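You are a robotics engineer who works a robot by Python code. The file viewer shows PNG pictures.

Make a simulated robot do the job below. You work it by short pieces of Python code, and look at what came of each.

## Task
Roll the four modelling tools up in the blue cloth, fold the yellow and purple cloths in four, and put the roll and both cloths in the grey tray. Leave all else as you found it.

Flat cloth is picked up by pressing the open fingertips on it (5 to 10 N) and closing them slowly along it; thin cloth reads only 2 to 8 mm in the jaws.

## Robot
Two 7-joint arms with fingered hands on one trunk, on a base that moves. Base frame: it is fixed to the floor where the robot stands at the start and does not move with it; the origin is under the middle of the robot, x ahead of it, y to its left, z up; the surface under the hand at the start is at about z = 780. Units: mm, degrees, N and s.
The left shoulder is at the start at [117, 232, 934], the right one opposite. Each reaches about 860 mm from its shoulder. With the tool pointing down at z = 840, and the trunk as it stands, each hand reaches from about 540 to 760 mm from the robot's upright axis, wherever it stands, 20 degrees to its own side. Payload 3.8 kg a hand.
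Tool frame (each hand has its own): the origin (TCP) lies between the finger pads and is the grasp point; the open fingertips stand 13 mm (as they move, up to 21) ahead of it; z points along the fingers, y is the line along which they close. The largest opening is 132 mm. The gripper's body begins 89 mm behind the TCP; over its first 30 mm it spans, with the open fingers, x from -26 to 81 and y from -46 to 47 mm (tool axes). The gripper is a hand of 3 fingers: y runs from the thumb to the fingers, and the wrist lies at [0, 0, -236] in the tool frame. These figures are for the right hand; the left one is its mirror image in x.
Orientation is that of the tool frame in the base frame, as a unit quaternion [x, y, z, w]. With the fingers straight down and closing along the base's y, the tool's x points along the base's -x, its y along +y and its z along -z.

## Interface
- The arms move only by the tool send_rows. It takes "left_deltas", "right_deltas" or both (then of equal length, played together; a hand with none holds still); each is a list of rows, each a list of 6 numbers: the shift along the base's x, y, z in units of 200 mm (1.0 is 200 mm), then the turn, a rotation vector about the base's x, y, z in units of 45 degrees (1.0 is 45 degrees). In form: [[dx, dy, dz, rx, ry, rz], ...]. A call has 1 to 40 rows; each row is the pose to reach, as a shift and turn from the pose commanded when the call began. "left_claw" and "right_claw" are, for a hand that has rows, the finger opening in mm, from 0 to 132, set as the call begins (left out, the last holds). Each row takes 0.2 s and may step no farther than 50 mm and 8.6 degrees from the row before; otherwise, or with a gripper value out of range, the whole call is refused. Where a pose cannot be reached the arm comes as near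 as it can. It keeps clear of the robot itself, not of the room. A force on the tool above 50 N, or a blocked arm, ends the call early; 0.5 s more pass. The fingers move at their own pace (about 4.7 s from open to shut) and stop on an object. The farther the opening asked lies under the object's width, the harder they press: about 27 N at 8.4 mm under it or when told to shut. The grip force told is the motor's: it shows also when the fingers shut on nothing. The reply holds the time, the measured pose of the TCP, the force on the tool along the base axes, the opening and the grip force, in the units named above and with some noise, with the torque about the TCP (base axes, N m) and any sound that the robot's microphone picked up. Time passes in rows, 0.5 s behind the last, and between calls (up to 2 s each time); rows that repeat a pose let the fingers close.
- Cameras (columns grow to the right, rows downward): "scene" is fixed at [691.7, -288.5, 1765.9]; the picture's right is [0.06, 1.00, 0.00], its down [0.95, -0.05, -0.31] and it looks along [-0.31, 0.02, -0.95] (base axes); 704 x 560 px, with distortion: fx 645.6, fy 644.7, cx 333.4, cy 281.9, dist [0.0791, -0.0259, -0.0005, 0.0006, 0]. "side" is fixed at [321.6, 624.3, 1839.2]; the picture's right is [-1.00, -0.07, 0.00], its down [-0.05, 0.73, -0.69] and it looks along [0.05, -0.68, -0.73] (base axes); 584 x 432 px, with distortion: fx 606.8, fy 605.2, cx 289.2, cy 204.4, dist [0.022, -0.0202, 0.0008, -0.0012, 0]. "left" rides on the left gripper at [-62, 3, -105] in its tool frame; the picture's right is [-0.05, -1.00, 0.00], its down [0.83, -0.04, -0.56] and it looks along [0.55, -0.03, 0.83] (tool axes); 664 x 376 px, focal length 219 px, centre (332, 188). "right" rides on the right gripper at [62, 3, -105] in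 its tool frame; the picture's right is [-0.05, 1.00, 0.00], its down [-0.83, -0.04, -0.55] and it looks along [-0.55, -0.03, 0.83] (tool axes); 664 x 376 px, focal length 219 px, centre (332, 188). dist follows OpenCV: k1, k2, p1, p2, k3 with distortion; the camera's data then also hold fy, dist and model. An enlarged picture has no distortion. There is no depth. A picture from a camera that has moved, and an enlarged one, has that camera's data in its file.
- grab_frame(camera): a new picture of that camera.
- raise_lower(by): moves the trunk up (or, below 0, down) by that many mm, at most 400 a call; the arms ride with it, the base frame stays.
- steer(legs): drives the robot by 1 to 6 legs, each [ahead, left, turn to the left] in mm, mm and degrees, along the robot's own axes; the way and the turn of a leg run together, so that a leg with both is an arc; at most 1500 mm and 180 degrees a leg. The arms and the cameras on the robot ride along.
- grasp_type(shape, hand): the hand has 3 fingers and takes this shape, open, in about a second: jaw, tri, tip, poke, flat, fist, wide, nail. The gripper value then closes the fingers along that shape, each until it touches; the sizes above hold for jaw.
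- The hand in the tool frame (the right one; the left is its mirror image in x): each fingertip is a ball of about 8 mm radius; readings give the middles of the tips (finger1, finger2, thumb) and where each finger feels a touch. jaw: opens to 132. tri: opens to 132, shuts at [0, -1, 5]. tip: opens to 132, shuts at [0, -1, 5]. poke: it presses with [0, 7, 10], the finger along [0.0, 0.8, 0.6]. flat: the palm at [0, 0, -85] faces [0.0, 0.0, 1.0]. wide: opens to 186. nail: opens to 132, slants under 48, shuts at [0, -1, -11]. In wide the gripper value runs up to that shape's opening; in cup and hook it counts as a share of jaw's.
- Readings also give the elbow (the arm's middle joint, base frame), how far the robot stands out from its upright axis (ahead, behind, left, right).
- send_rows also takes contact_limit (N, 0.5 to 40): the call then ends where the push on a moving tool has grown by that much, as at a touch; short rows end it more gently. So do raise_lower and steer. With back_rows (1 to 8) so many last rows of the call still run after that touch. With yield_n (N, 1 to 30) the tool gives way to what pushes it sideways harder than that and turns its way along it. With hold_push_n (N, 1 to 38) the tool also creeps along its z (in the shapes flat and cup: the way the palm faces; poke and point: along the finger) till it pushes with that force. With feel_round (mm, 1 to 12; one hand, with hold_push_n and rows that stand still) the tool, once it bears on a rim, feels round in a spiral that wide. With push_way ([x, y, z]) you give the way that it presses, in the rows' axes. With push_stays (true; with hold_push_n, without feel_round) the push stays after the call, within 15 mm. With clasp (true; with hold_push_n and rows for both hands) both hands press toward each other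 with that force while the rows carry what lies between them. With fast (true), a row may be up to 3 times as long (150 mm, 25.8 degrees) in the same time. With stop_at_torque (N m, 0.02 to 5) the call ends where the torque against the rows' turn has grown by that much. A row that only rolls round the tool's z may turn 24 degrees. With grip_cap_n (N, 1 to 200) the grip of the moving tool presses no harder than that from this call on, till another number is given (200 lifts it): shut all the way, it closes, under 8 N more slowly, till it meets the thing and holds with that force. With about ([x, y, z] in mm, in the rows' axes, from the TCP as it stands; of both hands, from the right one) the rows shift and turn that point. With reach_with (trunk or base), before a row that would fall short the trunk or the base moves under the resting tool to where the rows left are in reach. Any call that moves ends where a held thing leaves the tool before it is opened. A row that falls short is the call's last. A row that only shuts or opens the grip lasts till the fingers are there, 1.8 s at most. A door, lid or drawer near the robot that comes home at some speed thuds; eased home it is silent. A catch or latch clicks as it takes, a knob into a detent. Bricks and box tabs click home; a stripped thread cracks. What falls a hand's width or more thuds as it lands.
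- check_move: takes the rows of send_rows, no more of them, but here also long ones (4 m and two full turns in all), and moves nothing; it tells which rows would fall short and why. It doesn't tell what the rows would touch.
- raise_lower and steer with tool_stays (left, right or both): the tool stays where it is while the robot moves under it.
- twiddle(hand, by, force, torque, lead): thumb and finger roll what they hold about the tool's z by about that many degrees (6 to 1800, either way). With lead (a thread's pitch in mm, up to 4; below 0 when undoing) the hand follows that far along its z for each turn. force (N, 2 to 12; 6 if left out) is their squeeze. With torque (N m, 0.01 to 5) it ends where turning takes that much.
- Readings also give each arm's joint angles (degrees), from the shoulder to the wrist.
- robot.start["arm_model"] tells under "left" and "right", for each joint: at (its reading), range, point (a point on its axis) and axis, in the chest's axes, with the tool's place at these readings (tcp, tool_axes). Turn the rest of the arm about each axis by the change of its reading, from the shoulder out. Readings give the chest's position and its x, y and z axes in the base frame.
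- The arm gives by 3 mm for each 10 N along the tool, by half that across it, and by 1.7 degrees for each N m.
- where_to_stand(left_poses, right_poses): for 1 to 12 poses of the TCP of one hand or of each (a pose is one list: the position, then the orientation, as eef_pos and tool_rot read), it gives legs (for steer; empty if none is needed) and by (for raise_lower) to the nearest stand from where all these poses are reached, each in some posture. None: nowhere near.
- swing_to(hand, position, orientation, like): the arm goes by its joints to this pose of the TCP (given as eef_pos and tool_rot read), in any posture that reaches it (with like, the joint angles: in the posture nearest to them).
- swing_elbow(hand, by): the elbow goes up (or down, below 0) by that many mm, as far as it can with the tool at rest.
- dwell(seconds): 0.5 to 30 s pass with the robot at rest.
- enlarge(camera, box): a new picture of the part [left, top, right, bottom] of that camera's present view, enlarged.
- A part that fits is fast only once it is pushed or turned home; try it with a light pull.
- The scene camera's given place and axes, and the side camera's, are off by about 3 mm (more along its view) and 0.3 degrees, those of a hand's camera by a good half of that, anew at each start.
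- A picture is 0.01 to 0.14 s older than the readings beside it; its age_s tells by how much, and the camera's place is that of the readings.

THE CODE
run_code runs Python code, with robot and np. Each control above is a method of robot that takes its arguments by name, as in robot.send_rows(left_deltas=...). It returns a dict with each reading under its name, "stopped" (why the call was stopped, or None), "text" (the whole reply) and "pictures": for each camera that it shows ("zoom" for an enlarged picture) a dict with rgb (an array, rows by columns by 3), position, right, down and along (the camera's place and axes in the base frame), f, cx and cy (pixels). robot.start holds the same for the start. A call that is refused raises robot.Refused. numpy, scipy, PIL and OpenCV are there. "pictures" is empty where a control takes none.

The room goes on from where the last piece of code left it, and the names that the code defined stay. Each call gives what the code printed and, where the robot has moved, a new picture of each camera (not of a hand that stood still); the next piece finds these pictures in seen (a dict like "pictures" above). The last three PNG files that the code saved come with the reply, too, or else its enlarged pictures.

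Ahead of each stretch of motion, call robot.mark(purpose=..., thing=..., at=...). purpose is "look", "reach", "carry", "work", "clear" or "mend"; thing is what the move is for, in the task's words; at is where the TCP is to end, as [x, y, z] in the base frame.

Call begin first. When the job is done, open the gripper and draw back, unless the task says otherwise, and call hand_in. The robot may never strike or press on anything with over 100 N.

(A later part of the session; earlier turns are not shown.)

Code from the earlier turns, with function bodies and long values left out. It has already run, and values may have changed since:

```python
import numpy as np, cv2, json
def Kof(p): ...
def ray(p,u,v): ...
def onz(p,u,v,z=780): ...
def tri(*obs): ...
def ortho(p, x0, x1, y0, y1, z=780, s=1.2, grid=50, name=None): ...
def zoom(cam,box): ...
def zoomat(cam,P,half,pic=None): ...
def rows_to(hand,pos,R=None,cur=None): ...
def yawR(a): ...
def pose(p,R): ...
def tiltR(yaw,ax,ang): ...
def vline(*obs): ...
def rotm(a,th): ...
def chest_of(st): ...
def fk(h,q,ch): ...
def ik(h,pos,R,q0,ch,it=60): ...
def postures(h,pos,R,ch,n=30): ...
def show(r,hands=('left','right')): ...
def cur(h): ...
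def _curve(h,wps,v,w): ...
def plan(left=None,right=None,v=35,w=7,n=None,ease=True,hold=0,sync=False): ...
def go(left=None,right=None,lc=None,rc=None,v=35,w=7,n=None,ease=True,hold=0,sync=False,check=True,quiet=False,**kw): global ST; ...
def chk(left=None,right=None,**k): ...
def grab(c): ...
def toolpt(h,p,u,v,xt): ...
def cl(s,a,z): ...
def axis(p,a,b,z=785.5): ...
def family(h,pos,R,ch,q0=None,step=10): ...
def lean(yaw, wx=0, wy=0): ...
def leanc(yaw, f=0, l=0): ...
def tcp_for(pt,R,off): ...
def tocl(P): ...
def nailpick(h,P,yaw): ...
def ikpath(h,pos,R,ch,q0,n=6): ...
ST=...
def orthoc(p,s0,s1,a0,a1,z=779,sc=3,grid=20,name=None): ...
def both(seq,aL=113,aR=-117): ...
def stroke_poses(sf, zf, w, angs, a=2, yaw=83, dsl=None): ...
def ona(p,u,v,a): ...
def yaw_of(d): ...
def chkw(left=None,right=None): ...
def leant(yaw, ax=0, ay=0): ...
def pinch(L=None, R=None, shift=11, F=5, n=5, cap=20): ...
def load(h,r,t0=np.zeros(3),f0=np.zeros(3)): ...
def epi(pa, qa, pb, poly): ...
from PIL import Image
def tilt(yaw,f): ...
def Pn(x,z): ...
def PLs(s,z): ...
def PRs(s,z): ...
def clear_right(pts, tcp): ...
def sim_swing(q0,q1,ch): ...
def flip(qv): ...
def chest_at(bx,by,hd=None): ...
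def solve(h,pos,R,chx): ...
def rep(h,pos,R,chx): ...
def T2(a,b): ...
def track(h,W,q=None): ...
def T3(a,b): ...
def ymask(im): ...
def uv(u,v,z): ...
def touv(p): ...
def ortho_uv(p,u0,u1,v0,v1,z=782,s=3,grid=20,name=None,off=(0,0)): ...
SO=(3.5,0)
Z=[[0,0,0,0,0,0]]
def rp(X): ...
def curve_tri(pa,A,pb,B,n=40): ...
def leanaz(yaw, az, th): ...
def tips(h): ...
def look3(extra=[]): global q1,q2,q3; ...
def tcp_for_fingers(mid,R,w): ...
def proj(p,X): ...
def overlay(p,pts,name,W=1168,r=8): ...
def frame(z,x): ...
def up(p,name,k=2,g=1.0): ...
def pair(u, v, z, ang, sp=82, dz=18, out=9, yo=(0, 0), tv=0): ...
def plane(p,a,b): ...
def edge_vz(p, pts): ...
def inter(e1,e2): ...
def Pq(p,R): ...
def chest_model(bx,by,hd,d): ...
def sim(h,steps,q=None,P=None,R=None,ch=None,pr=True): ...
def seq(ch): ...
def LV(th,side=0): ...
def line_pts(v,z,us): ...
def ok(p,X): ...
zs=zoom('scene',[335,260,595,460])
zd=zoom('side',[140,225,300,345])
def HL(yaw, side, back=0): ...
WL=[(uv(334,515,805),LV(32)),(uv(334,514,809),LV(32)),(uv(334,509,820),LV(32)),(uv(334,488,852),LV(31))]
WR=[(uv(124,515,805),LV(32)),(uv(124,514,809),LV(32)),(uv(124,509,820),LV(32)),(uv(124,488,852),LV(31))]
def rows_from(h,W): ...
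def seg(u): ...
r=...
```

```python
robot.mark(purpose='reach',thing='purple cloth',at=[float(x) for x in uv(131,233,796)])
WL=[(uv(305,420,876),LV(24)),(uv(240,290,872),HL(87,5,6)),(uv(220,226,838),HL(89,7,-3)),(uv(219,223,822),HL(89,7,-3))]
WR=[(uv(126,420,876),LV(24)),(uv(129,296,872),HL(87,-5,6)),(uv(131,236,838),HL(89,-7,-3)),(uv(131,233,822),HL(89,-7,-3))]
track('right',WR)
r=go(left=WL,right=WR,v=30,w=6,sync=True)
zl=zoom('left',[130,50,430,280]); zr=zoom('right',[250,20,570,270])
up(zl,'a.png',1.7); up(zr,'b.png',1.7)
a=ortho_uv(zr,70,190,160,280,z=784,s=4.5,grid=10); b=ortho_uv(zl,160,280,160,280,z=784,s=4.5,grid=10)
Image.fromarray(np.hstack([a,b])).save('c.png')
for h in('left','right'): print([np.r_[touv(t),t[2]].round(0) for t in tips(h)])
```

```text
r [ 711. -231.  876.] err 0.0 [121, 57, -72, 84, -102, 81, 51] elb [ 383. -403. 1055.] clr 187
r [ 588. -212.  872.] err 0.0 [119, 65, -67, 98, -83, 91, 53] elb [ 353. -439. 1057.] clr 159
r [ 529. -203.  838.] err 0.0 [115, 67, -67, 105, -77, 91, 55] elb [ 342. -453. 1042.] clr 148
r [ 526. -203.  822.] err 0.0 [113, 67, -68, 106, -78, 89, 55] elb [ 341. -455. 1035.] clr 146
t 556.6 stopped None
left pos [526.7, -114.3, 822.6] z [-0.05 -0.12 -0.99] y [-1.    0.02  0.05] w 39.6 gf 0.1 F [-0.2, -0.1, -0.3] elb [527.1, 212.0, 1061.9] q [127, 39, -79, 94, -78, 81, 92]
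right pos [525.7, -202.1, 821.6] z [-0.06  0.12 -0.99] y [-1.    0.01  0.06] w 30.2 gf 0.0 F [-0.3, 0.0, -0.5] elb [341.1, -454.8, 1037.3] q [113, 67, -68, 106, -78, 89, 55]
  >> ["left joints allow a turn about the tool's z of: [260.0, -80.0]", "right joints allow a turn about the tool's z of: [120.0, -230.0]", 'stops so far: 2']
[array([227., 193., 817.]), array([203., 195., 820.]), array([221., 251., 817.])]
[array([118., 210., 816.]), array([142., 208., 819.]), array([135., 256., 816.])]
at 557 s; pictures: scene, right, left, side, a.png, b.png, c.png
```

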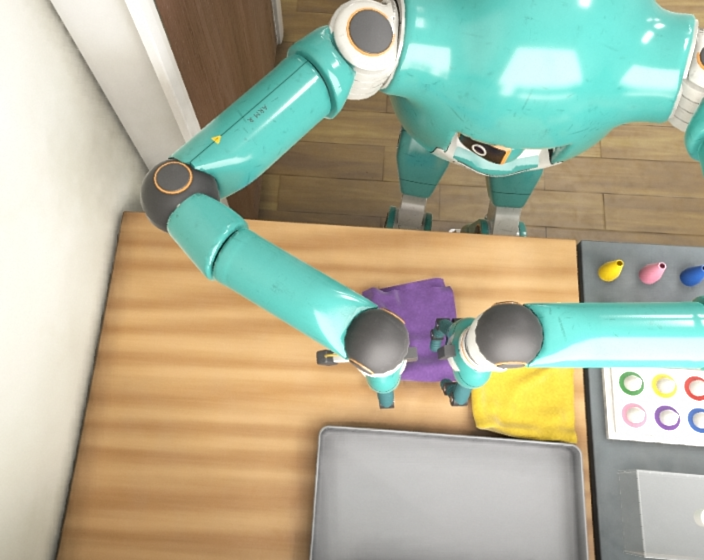

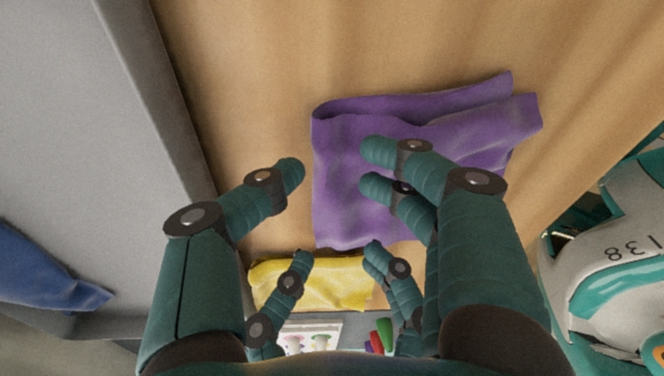

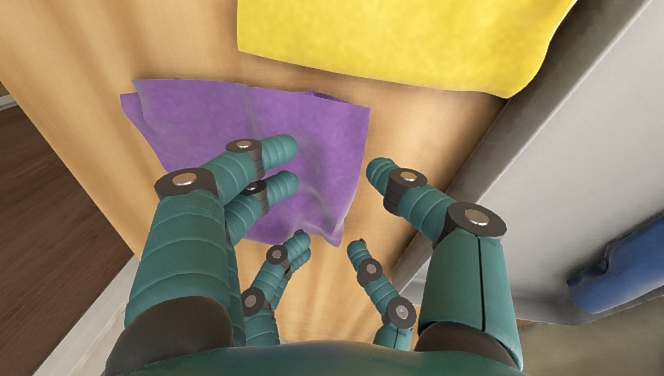

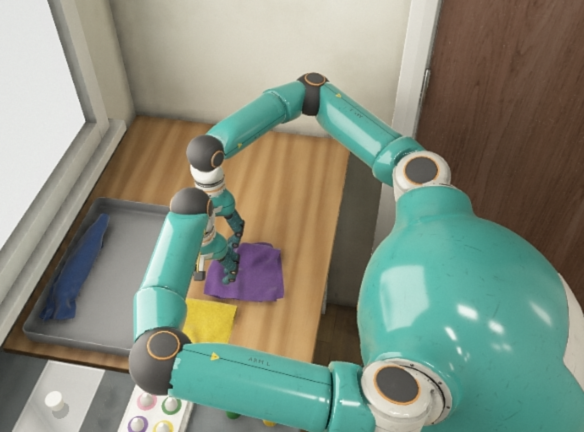

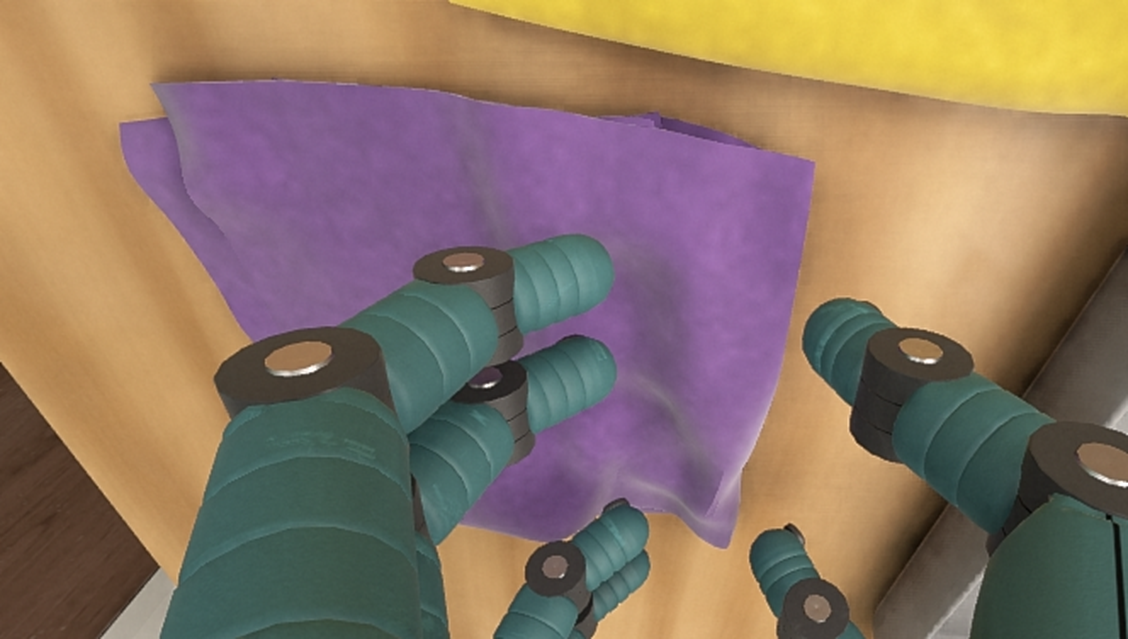

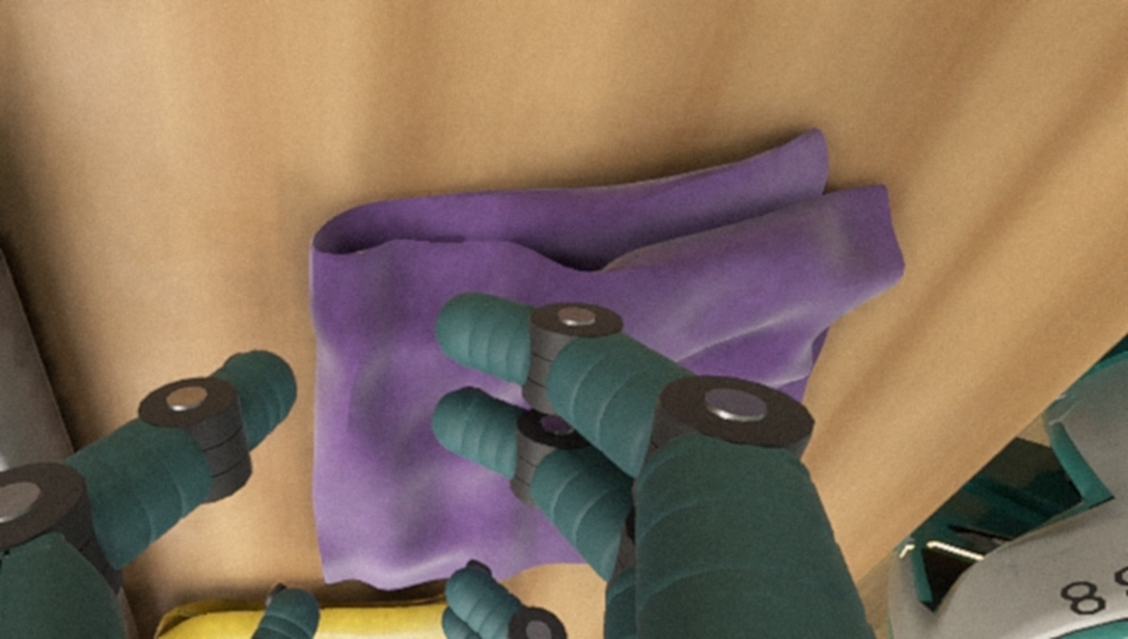

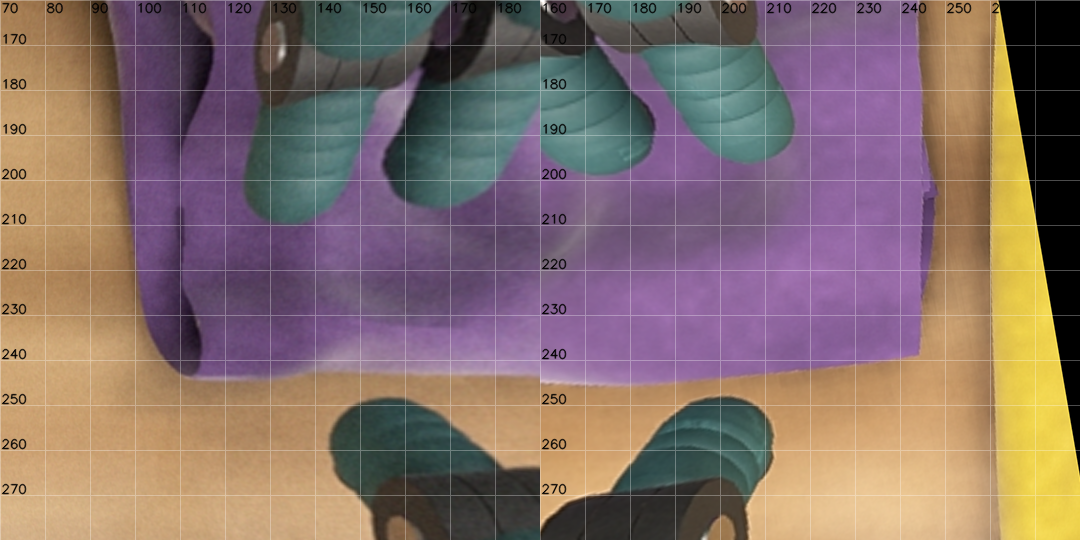

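```python
r=go(left=[uv(221,224,803)],right=[uv(132,232,802)],v=12,quiet=True)
r=go(left=[uv(221,224,798)],right=[uv(132,232,797)],n=1,hold=3,hold_push_n=5)
r=robot.send_rows(left_deltas=Z*9,right_deltas=Z*9,left_claw=0,right_claw=0,grip_cap_n=20,hold_push_n=5); ST.update(r); show(r)
print(ST['left_fingertips'],ST['right_fingertips'])
up(zoom('left',[130,50,430,280]),'a.png',1.7); up(zoom('right',[250,20,570,270]),'b.png',1.7); up(zoom('side',[170,220,300,320]),'c.png',1.7)
```

```text
t 558.6 stopped None
left pos [528.1, -113.2, 793.1] z [-0.05 -0.12 -0.99] y [-1.    0.02  0.05] w 40.0 gf 0.1 F [-0.6, 0.8, 7.7] elb [529.2, 213.0, 1046.0] q [125, 39, -81, 94, -81, 79, 92]
right pos [525.2, -201.6, 796.2] z [-0.05  0.12 -0.99] y [-1.    0.02  0.05] w 30.6 gf 0.1 F [-0.3, -0.3, 4.2] elb [341.0, -455.9, 1023.9] q [111, 67, -69, 106, -80, 87, 55]
  >> ["left joints allow a turn about the tool's z of: [260.0, -80.0]", "right joints allow a turn about the tool's z of: [120.0, -220.0]", 'stops so far: 2']
t 562.8 stopped None
left pos [528.1, -113.6, 793.4] z [-0.05 -0.12 -0.99] y [-1.    0.02  0.05] w 0.0 gf 20.5 F [-0.2, -1.0, 5.0] elb [529.2, 213.0, 1046.0] q [125, 39, -81, 94, -81, 79, 92]
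right pos [525.3, -201.0, 797.5] z [-0.05  0.13 -0.99] y [-1.    0.01  0.06] w 0.0 gf 19.2 F [-0.3, 1.1, 4.1] elb [341.0, -455.9, 1023.9] q [111, 67, -69, 106, -80, 87, 55]
[[-12.5, 9.9, 2.8], [12.3, 6.3, 6.6], [0.2, -4.7, 4.0]] [[11.6, 9.2, 5.4], [-12.2, 7.3, 6.6], [0.1, -6.9, 5.3]]
at 563 s; pictures: scene, right, left, side, a.png, b.png, c.png
```

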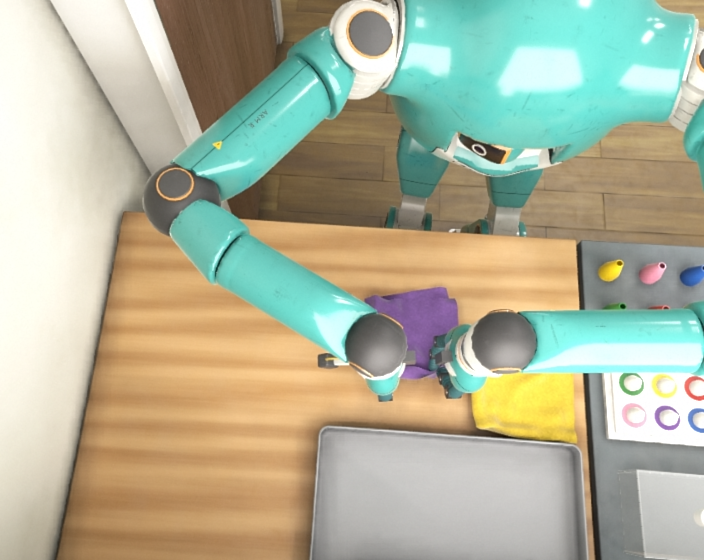

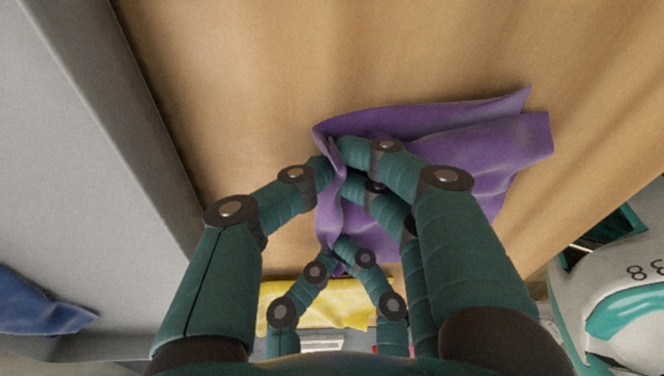

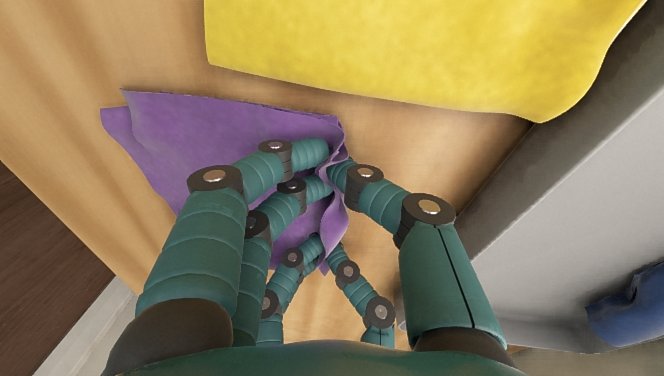

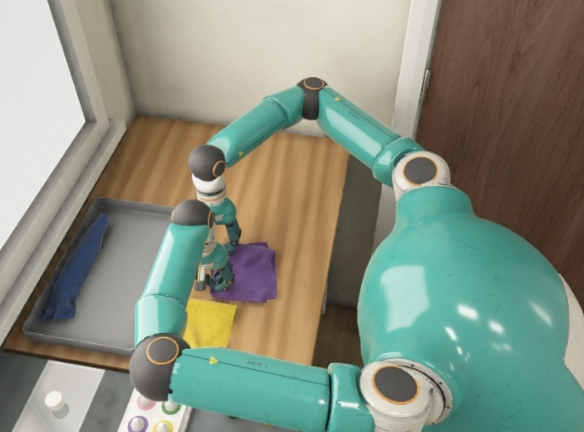

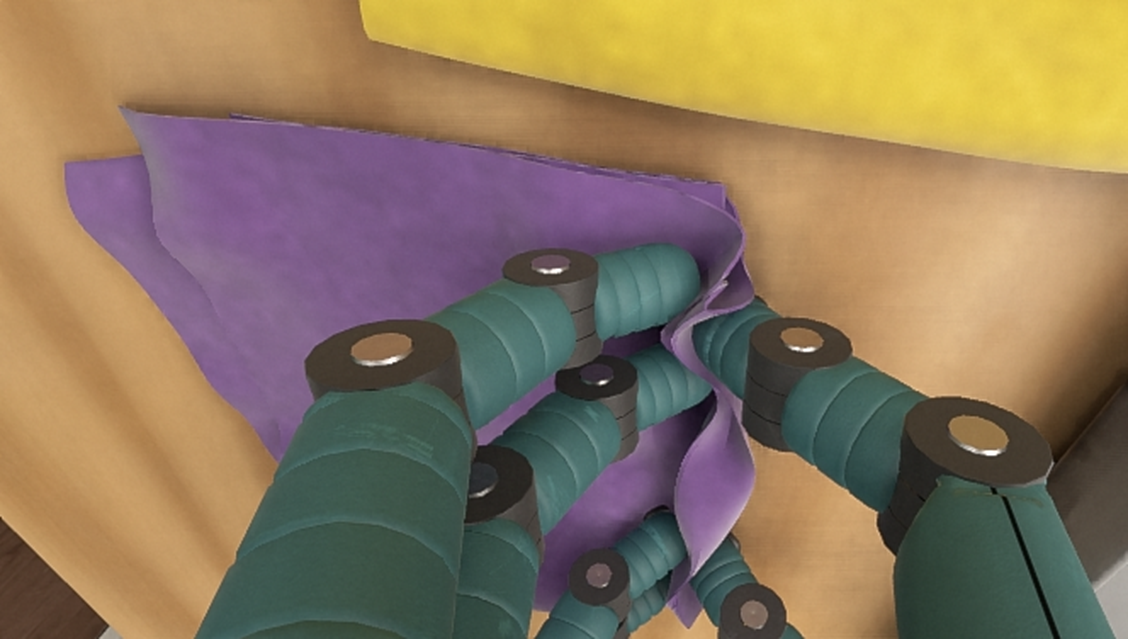

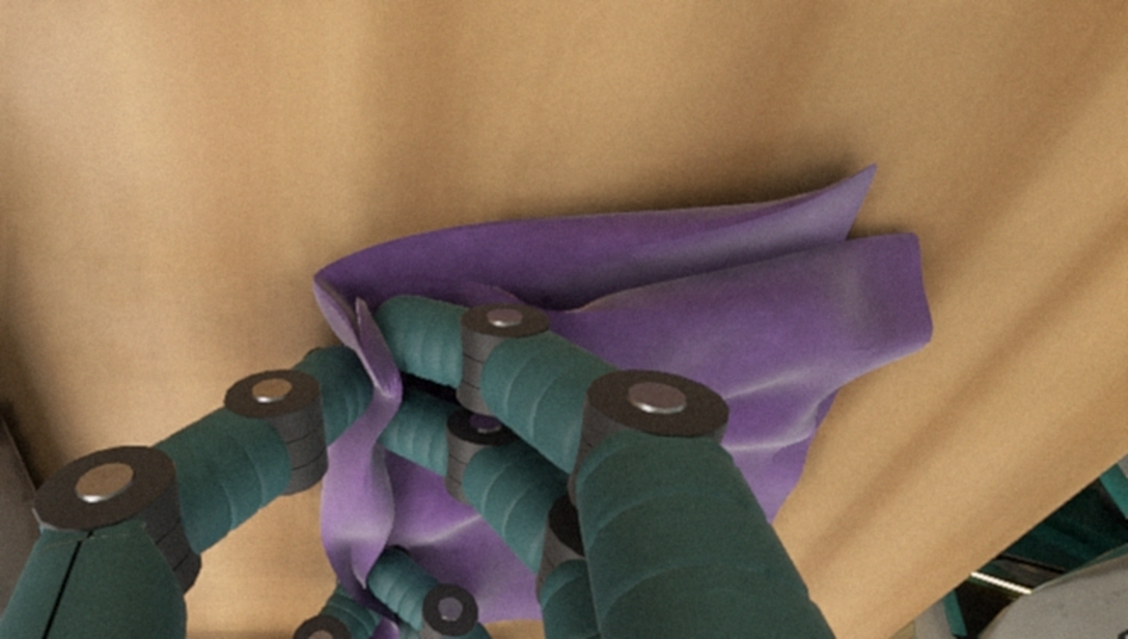

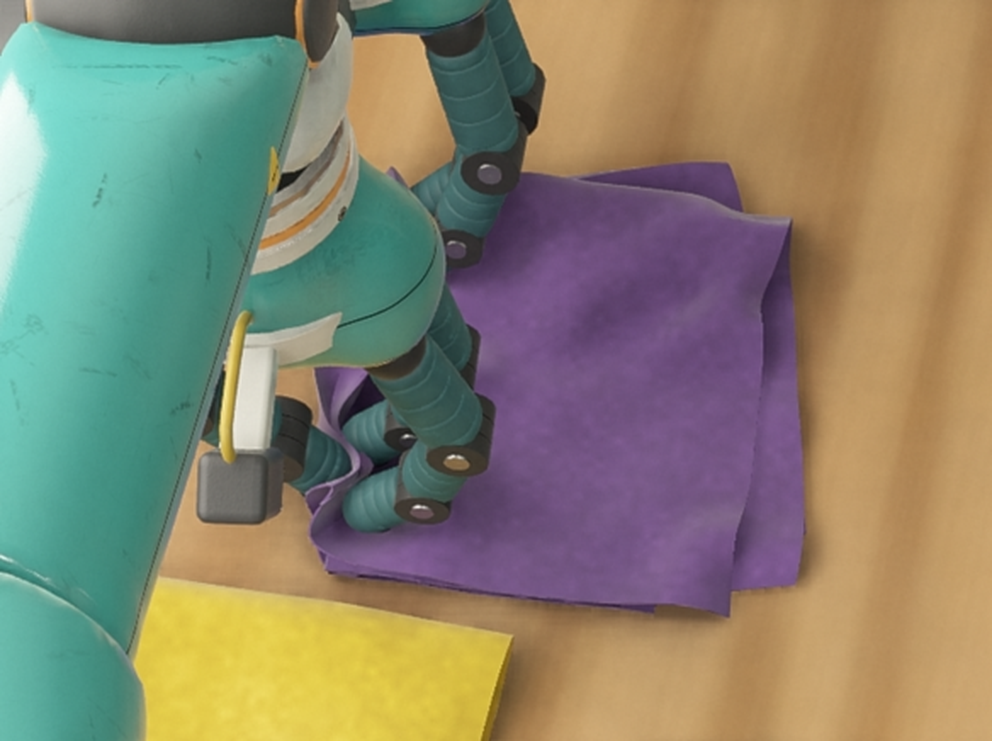

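```python
robot.mark(purpose='carry',thing='purple cloth',at=[float(x) for x in uv(105,455,815)])
r=go(left=[(uv(219,222,812),HL(89,8,-2)),(uv(217,218,842),HL(89,8,2))],right=[(uv(133,231,816),HL(89,-8,-2)),(uv(133,227,846),HL(89,-8,2))],v=12,sync=True)
print(ST['left_fingertips'],ST['right_fingertips'])
up(zoom('left',[160,50,430,260]),'a.png',1.7); up(zoom('right',[250,20,570,270]),'b.png',1.7); up(zoom('side',[180,220,300,320]),'c.png',1.7)
```

```text
t 564.4 stopped None
left pos [522.2, -115.1, 839.3] z [ 0.03 -0.14 -0.99] y [-1.    0.02 -0.04] w 0.0 gf 20.0 F [-0.4, -0.2, -0.6] elb [525.0, 217.1, 1075.0] q [130, 40, -79, 99, -82, 81, 96]
right pos [520.5, -200.8, 843.3] z [ 0.03  0.14 -0.99] y [-1.    0.02 -0.03] w 0.0 gf 19.7 F [-0.5, 0.4, -0.4] elb [326.9, -466.1, 1044.9] q [114, 70, -66, 112, -79, 88, 58]
  >> ["left joints allow a turn about the tool's z of: [270.0, -100.0]", "right joints allow a turn about the tool's z of: [110.0, -230.0]", 'stops so far: 2']
[[-12.5, 9.9, 2.8], [12.3, 6.3, 6.6], [0.2, -4.7, 4.0]] [[11.6, 7.6, 4.4], [-11.3, 7.2, 7.2], [-0.3, -6.5, 3.8]]
at 564 s; pictures: scene, right, left, side, a.png, b.png, c.png
```

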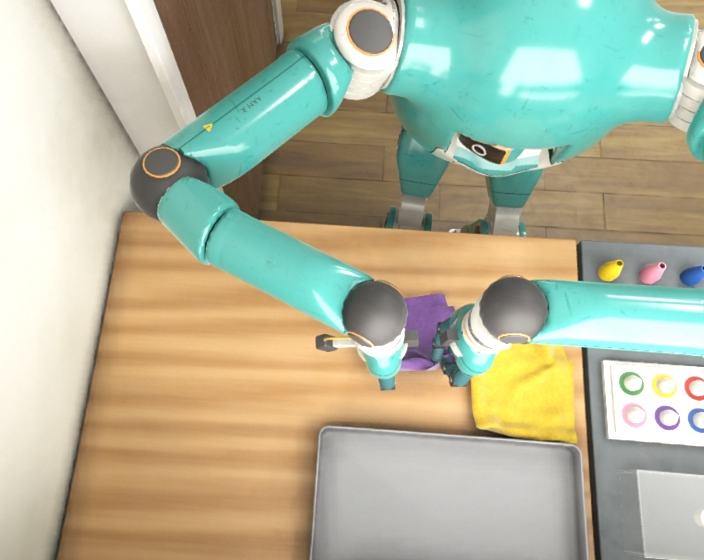

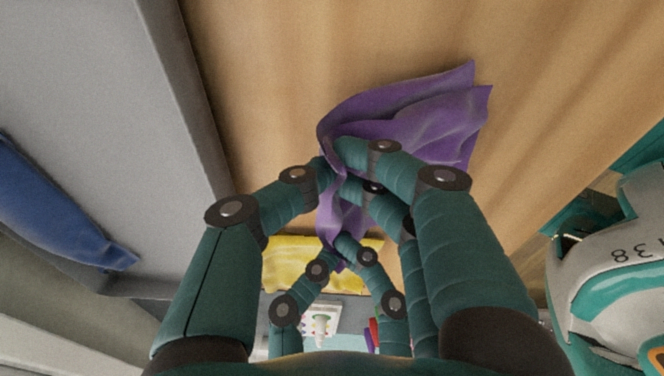

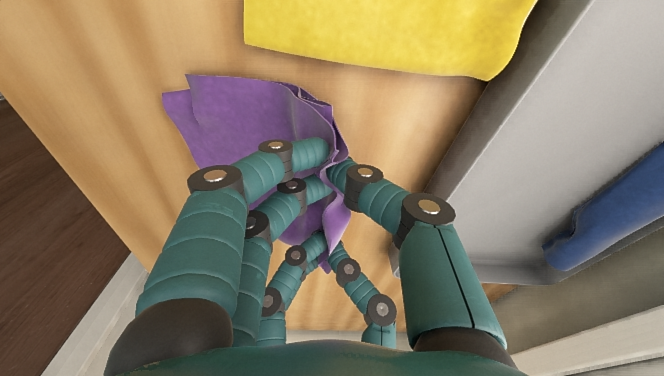

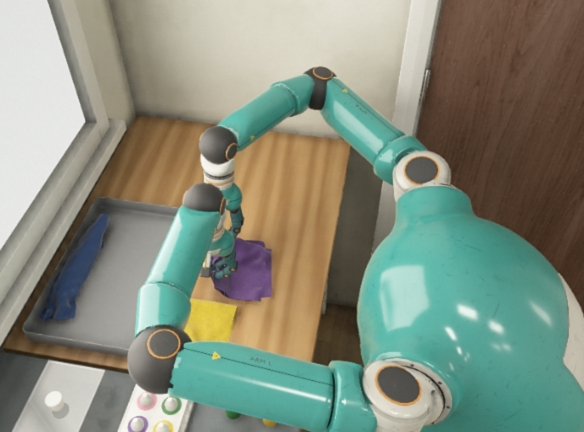

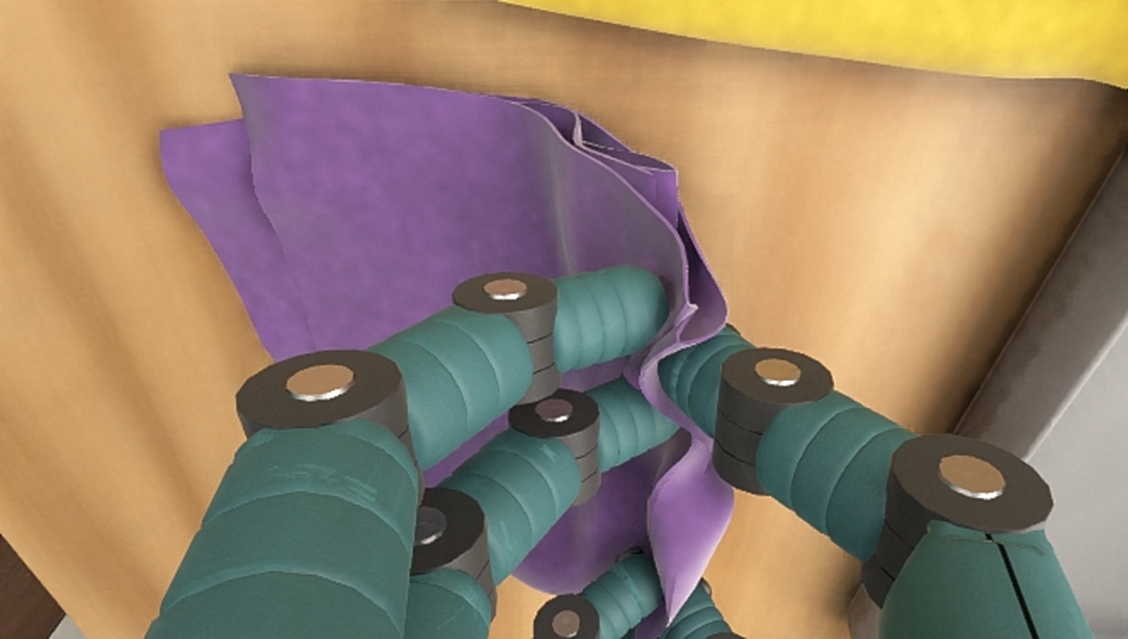

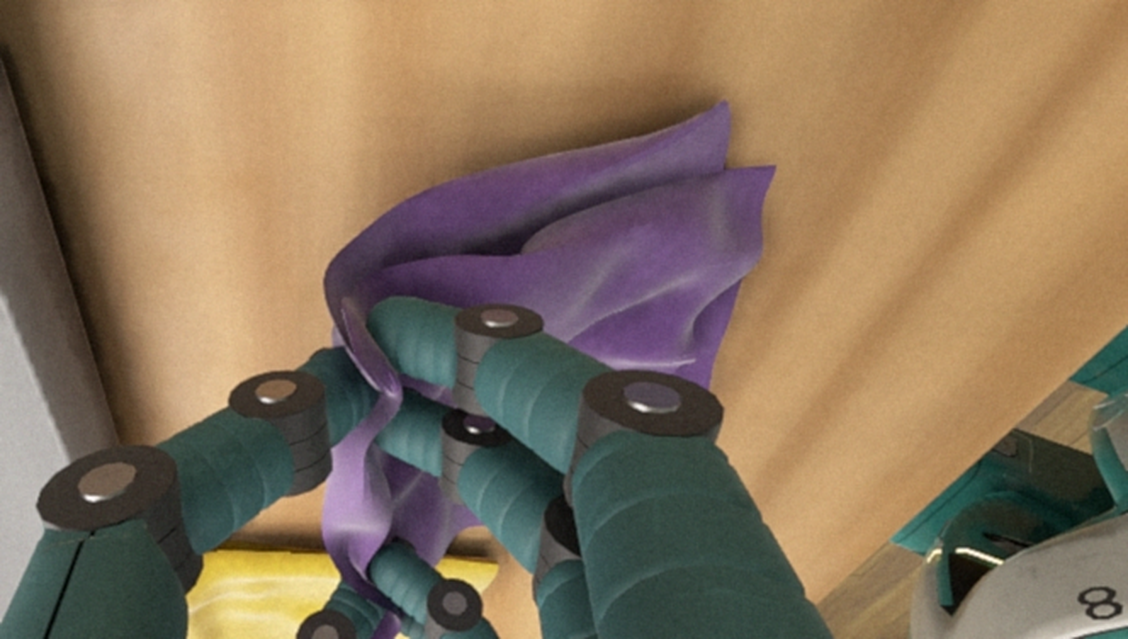

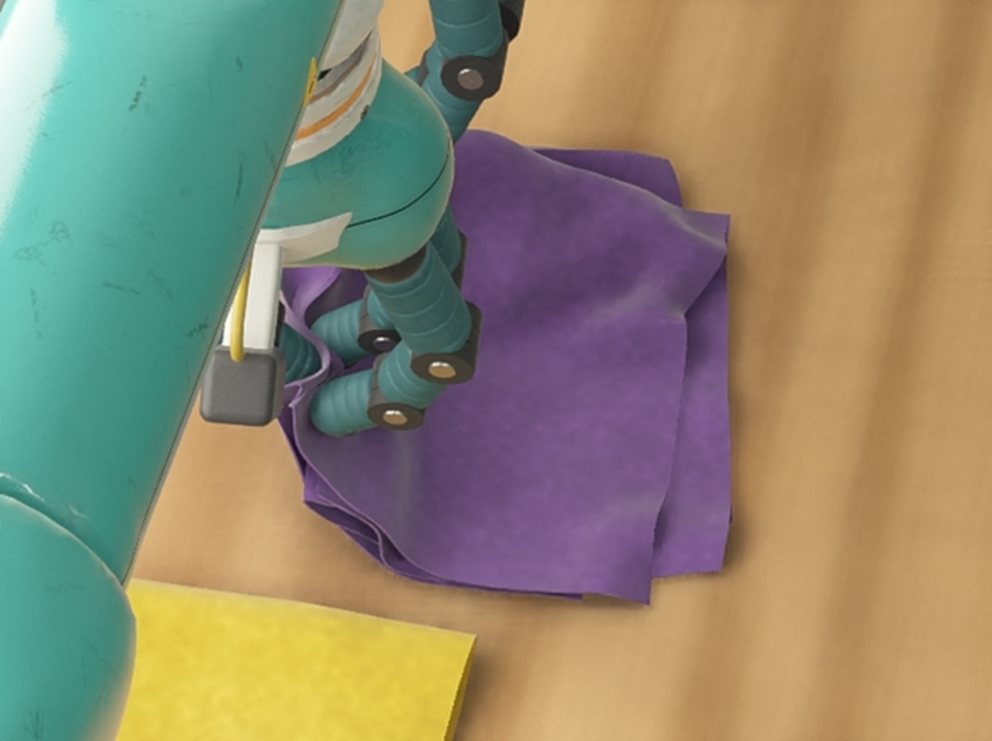

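```python
zl=zoom('left',[280,70,360,160]); up(zl,'a.png',1.9)
zd=zoom('side',[205,265,265,310]); up(zd,'b.png',1.9)
```

```text
at 564 s; pictures: a.png, b.png
```

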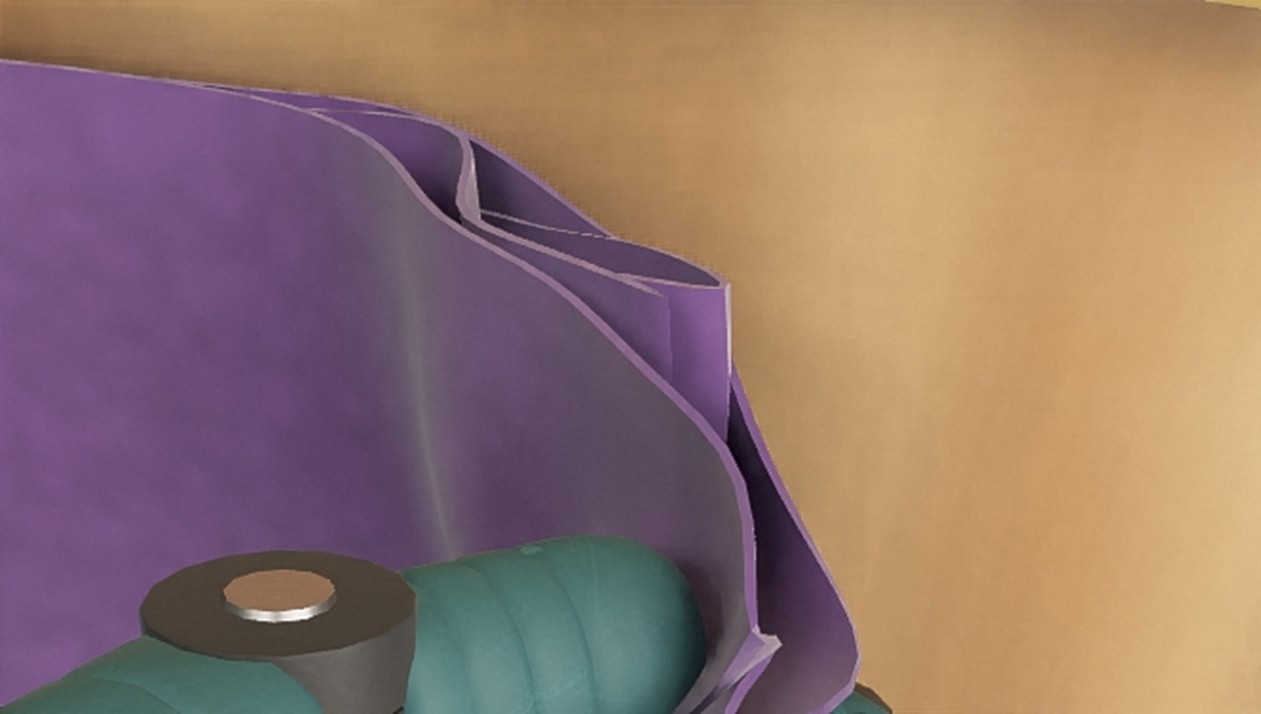

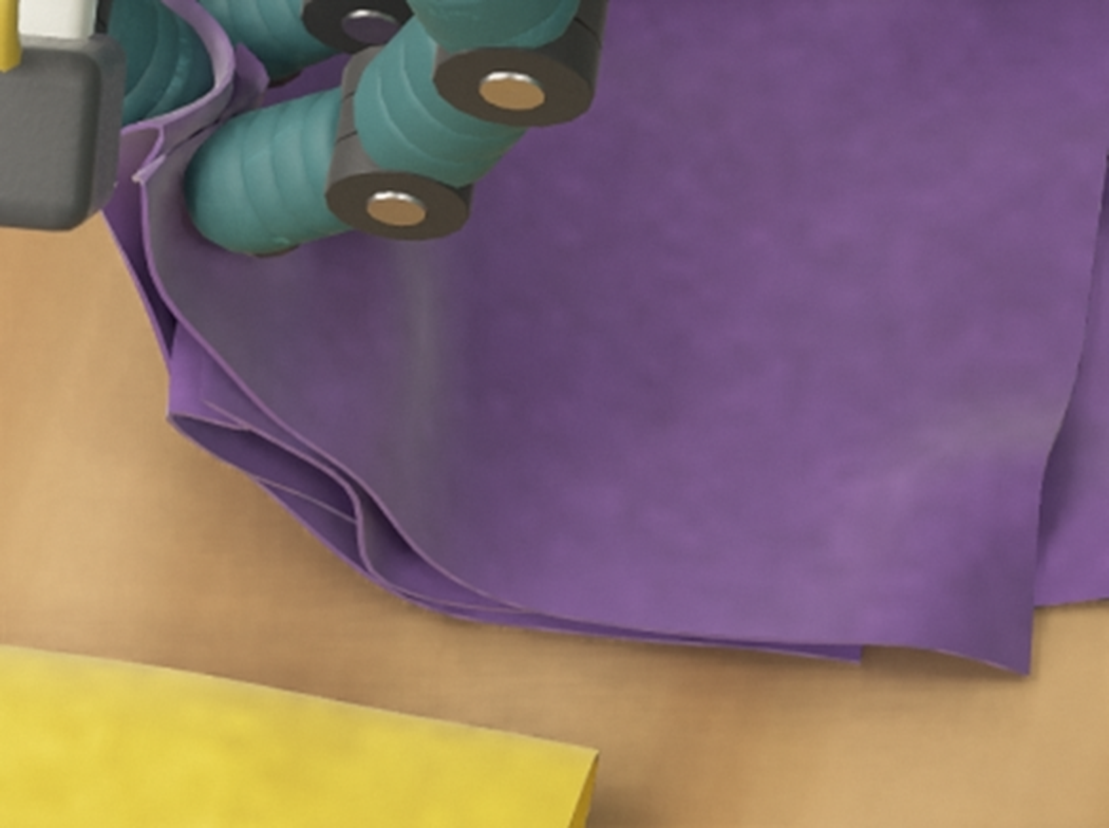

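```python
print('inner fold corner',rp(tri((zl,726/1.9,285/1.9),(zd,170/1.9,414/1.9))))
print('inner 2',rp(tri((zl,665/1.9,296/1.9),(zd,207/1.9,403/1.9))))
print('outer fold corner',rp(tri((zl,778/1.9,640/1.9),(zd,135/1.9,179/1.9))))
print('corners', [touv(onz(zd,x/1.9,y/1.9,783)).round(0) for x,y in((1030,673),(860,660))])
print([np.r_[touv(t),t[2]].round(0) for t in tips('left')])
```

```text
inner fold corner ([252.0, 212.0], np.float64(834.7), [0.0, 0.0])
inner 2 ([251.0, 208.0], np.float64(836.4), [0.4, 0.4])
outer fold corner ([256.0, 211.0], np.float64(880.9), [1.3, 1.3])
corners [array([233., 121.]), array([235., 141.])]
[array([228., 207., 834.]), array([204., 213., 834.]), array([217., 223., 836.])]
at 564 s; pictures: none, as the robot has not moved
```

```python
WL=[(uv(213,226,888),HL(87,8,5)),(uv(203,258,928),HL(85,9,9)),(uv(195,296,941),HL(83,10,12))]
WR=[(uv(129,231,892),HL(87,-8,5)),(uv(119,260,932),HL(85,-7,9)),(uv(111,296,945),HL(83,-6,12))]
track('left',WL+[(uv(195,350,905),HL(83,11,13)),(uv(195,435,810),HL(83,12,13)),(uv(195,478,845),HL(83,12,24))]); track('right',WR)
r=go(left=WL,right=WR,v=16,sync=True,hold=2)
print(ST['left_fingertips'],ST['right_fingertips'])
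zl=zoom('left',[220,30,430,230]); up(zl,'a.png',1.7); zr=zoom('right',[240,20,460,230]); up(zr,'b.png',1.7); zd=zoom('side',[130,190,260,310]); up(zd,'c.png',1.7)
```

```text
l [ 529. -121.  888.] err 0.0 [134, 41, -77, 97, -80, 84, 94] elb [ 518.  212. 1102.] 
l [ 560. -134.  928.] err 0.0 [137, 39, -75, 89, -80, 86, 88] elb [ 512.  202. 1120.] 
l [ 597. -147.  941.] err 0.2 [138, 37, -76, 82, -83, 86, 80] elb [ 510.  192. 1121.] 
l [ 650. -154.  905.] err 0.0 [134, 35, -77, 73, -86, 81, 72] elb [ 516.  181. 1095.] 
l [ 735. -164.  810.] err 0.1 [126, 24, -79, 46, -88, 73, 54] elb [ 514.  134. 1032.] 
l [ 777. -169.  845.] err 0.0 [128, 24, -81, 45, -94, 67, 55] elb [ 511.  131. 1047.] 
r [ 524. -204.  892.] err 0.2 [118, 72, -63, 111, -77, 91, 61] elb [ 321. -467. 1067.] clr 132
r [ 552. -218.  932.] err 0.0 [122, 72, -62, 106, -78, 94, 59] elb [ 324. -461. 1083.] clr 136
r [ 586. -230.  945.] err 0.1 [124, 69, -63, 100, -82, 94, 57] elb [ 333. -451. 1087.] clr 145
t 566.9 stopped None
left pos [596.9, -146.8, 940.6] z [ 0.19 -0.2  -0.96] y [-0.97  0.1  -0.21] w 0.0 gf 19.6 F [-0.2, -0.2, -0.3] elb [511.2, 192.1, 1119.1] q [138, 37, -75, 82, -83, 86, 80]
right pos [586.2, -230.6, 945.0] z [ 0.23  0.07 -0.97] y [-0.97  0.12 -0.22] w 0.0 gf 20.2 F [-0.5, 0.4, -0.6] elb [333.0, -452.0, 1087.0] q [124, 70, -63, 100, -82, 94, 57]
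  >> ["left joints allow a turn about the tool's z of: [250.0, -90.0]", "right joints allow a turn about the tool's z of: [110.0, -230.0]", 'stops so far: 2']
[[-12.5, 9.9, 2.8], [12.3, 6.3, 6.6], [0.2, -4.7, 4.0]] [[11.6, 7.6, 4.4], [-11.3, 7.2, 7.2], [0.0, -4.5, 4.1]]
at 567 s; pictures: scene, right, left, side, a.png, b.png, c.png
```

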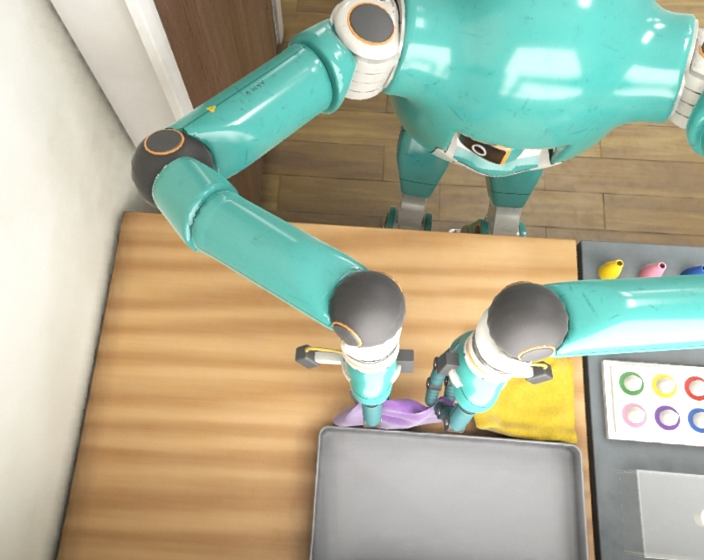

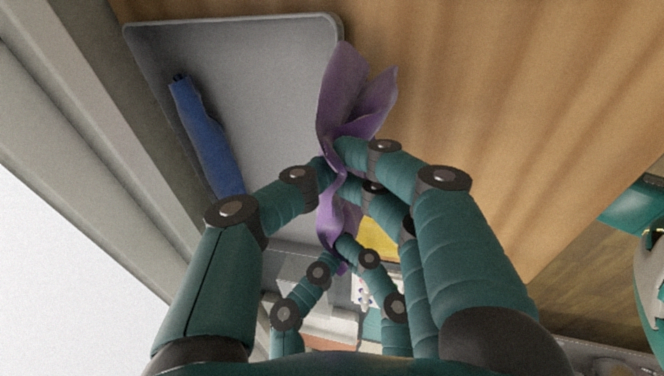

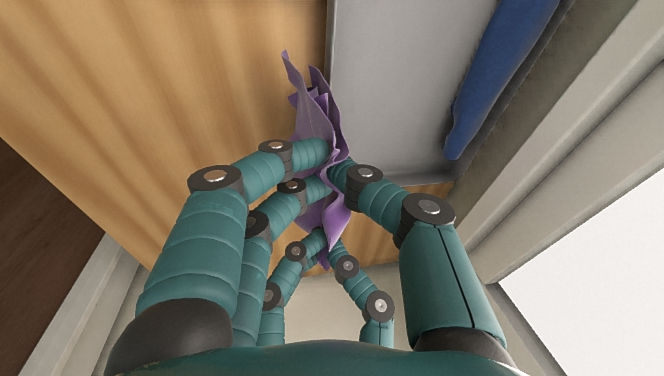

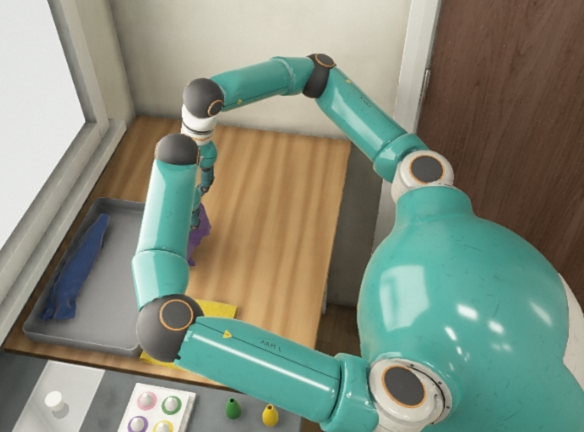

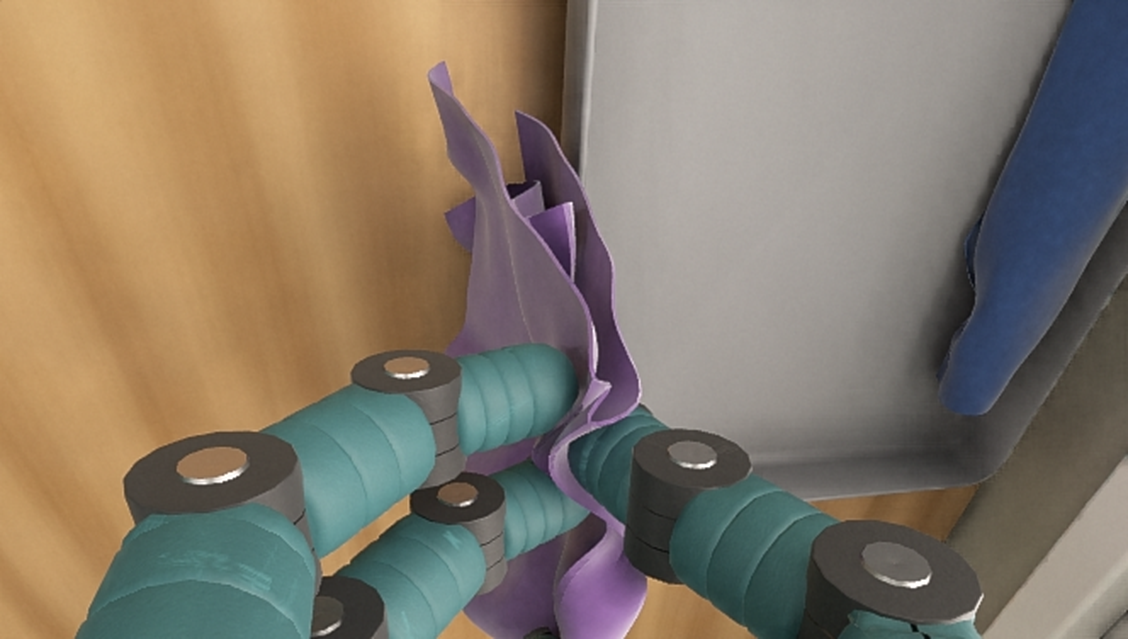

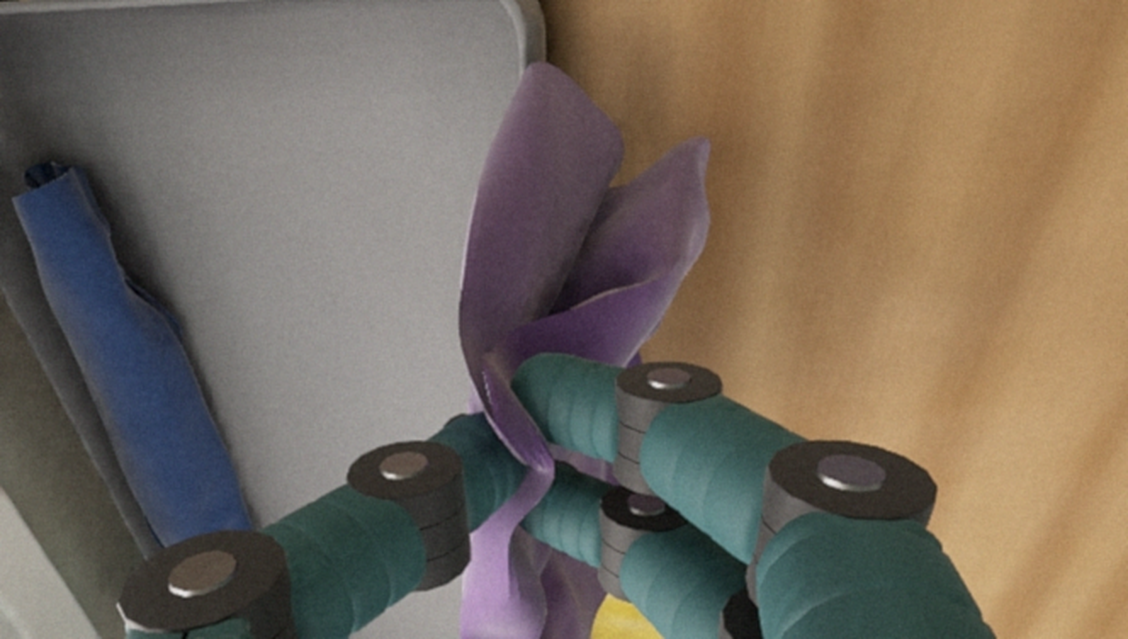

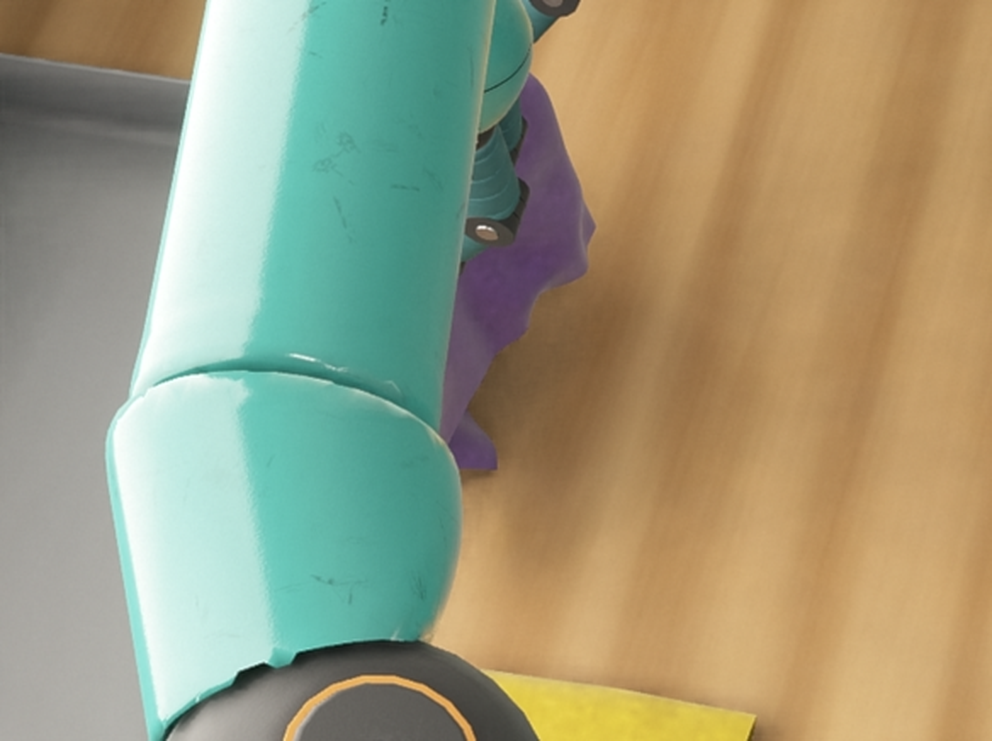

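```python
k=1.7
print('inner top corner',rp(tri((zl,446/k,213/k),(zd,497/k,468/k))))
print('R top-half corner',rp(tri((zr,708/k,140/k),(zd,595/k,229/k))))
zl2=zoom('left',[270,40,350,130]); up(zl2,'a.png',1.9)
zs=zoom('scene',[320,370,480,450]); up(zs,'b.png',1.7)
for z_ in(780,790,800,810,830): print(z_,touv(onz(zl,446/k,213/k,z_)).round(0),touv(onz(zd,497/k,468/k,z_)).round(0))
```

```text
inner top corner ([181.0, 278.0], np.float64(798.0), [1.0, 1.0])
R top-half corner ([82.0, 265.0], np.float64(817.8), [2.9, 2.9])
780 [175. 279.] [167. 284.]
790 [178. 279.] [174. 280.]
800 [182. 279.] [181. 277.]
810 [186. 278.] [189. 273.]
830 [194. 278.] [203. 267.]
at 567 s; pictures: a.png, b.png
```

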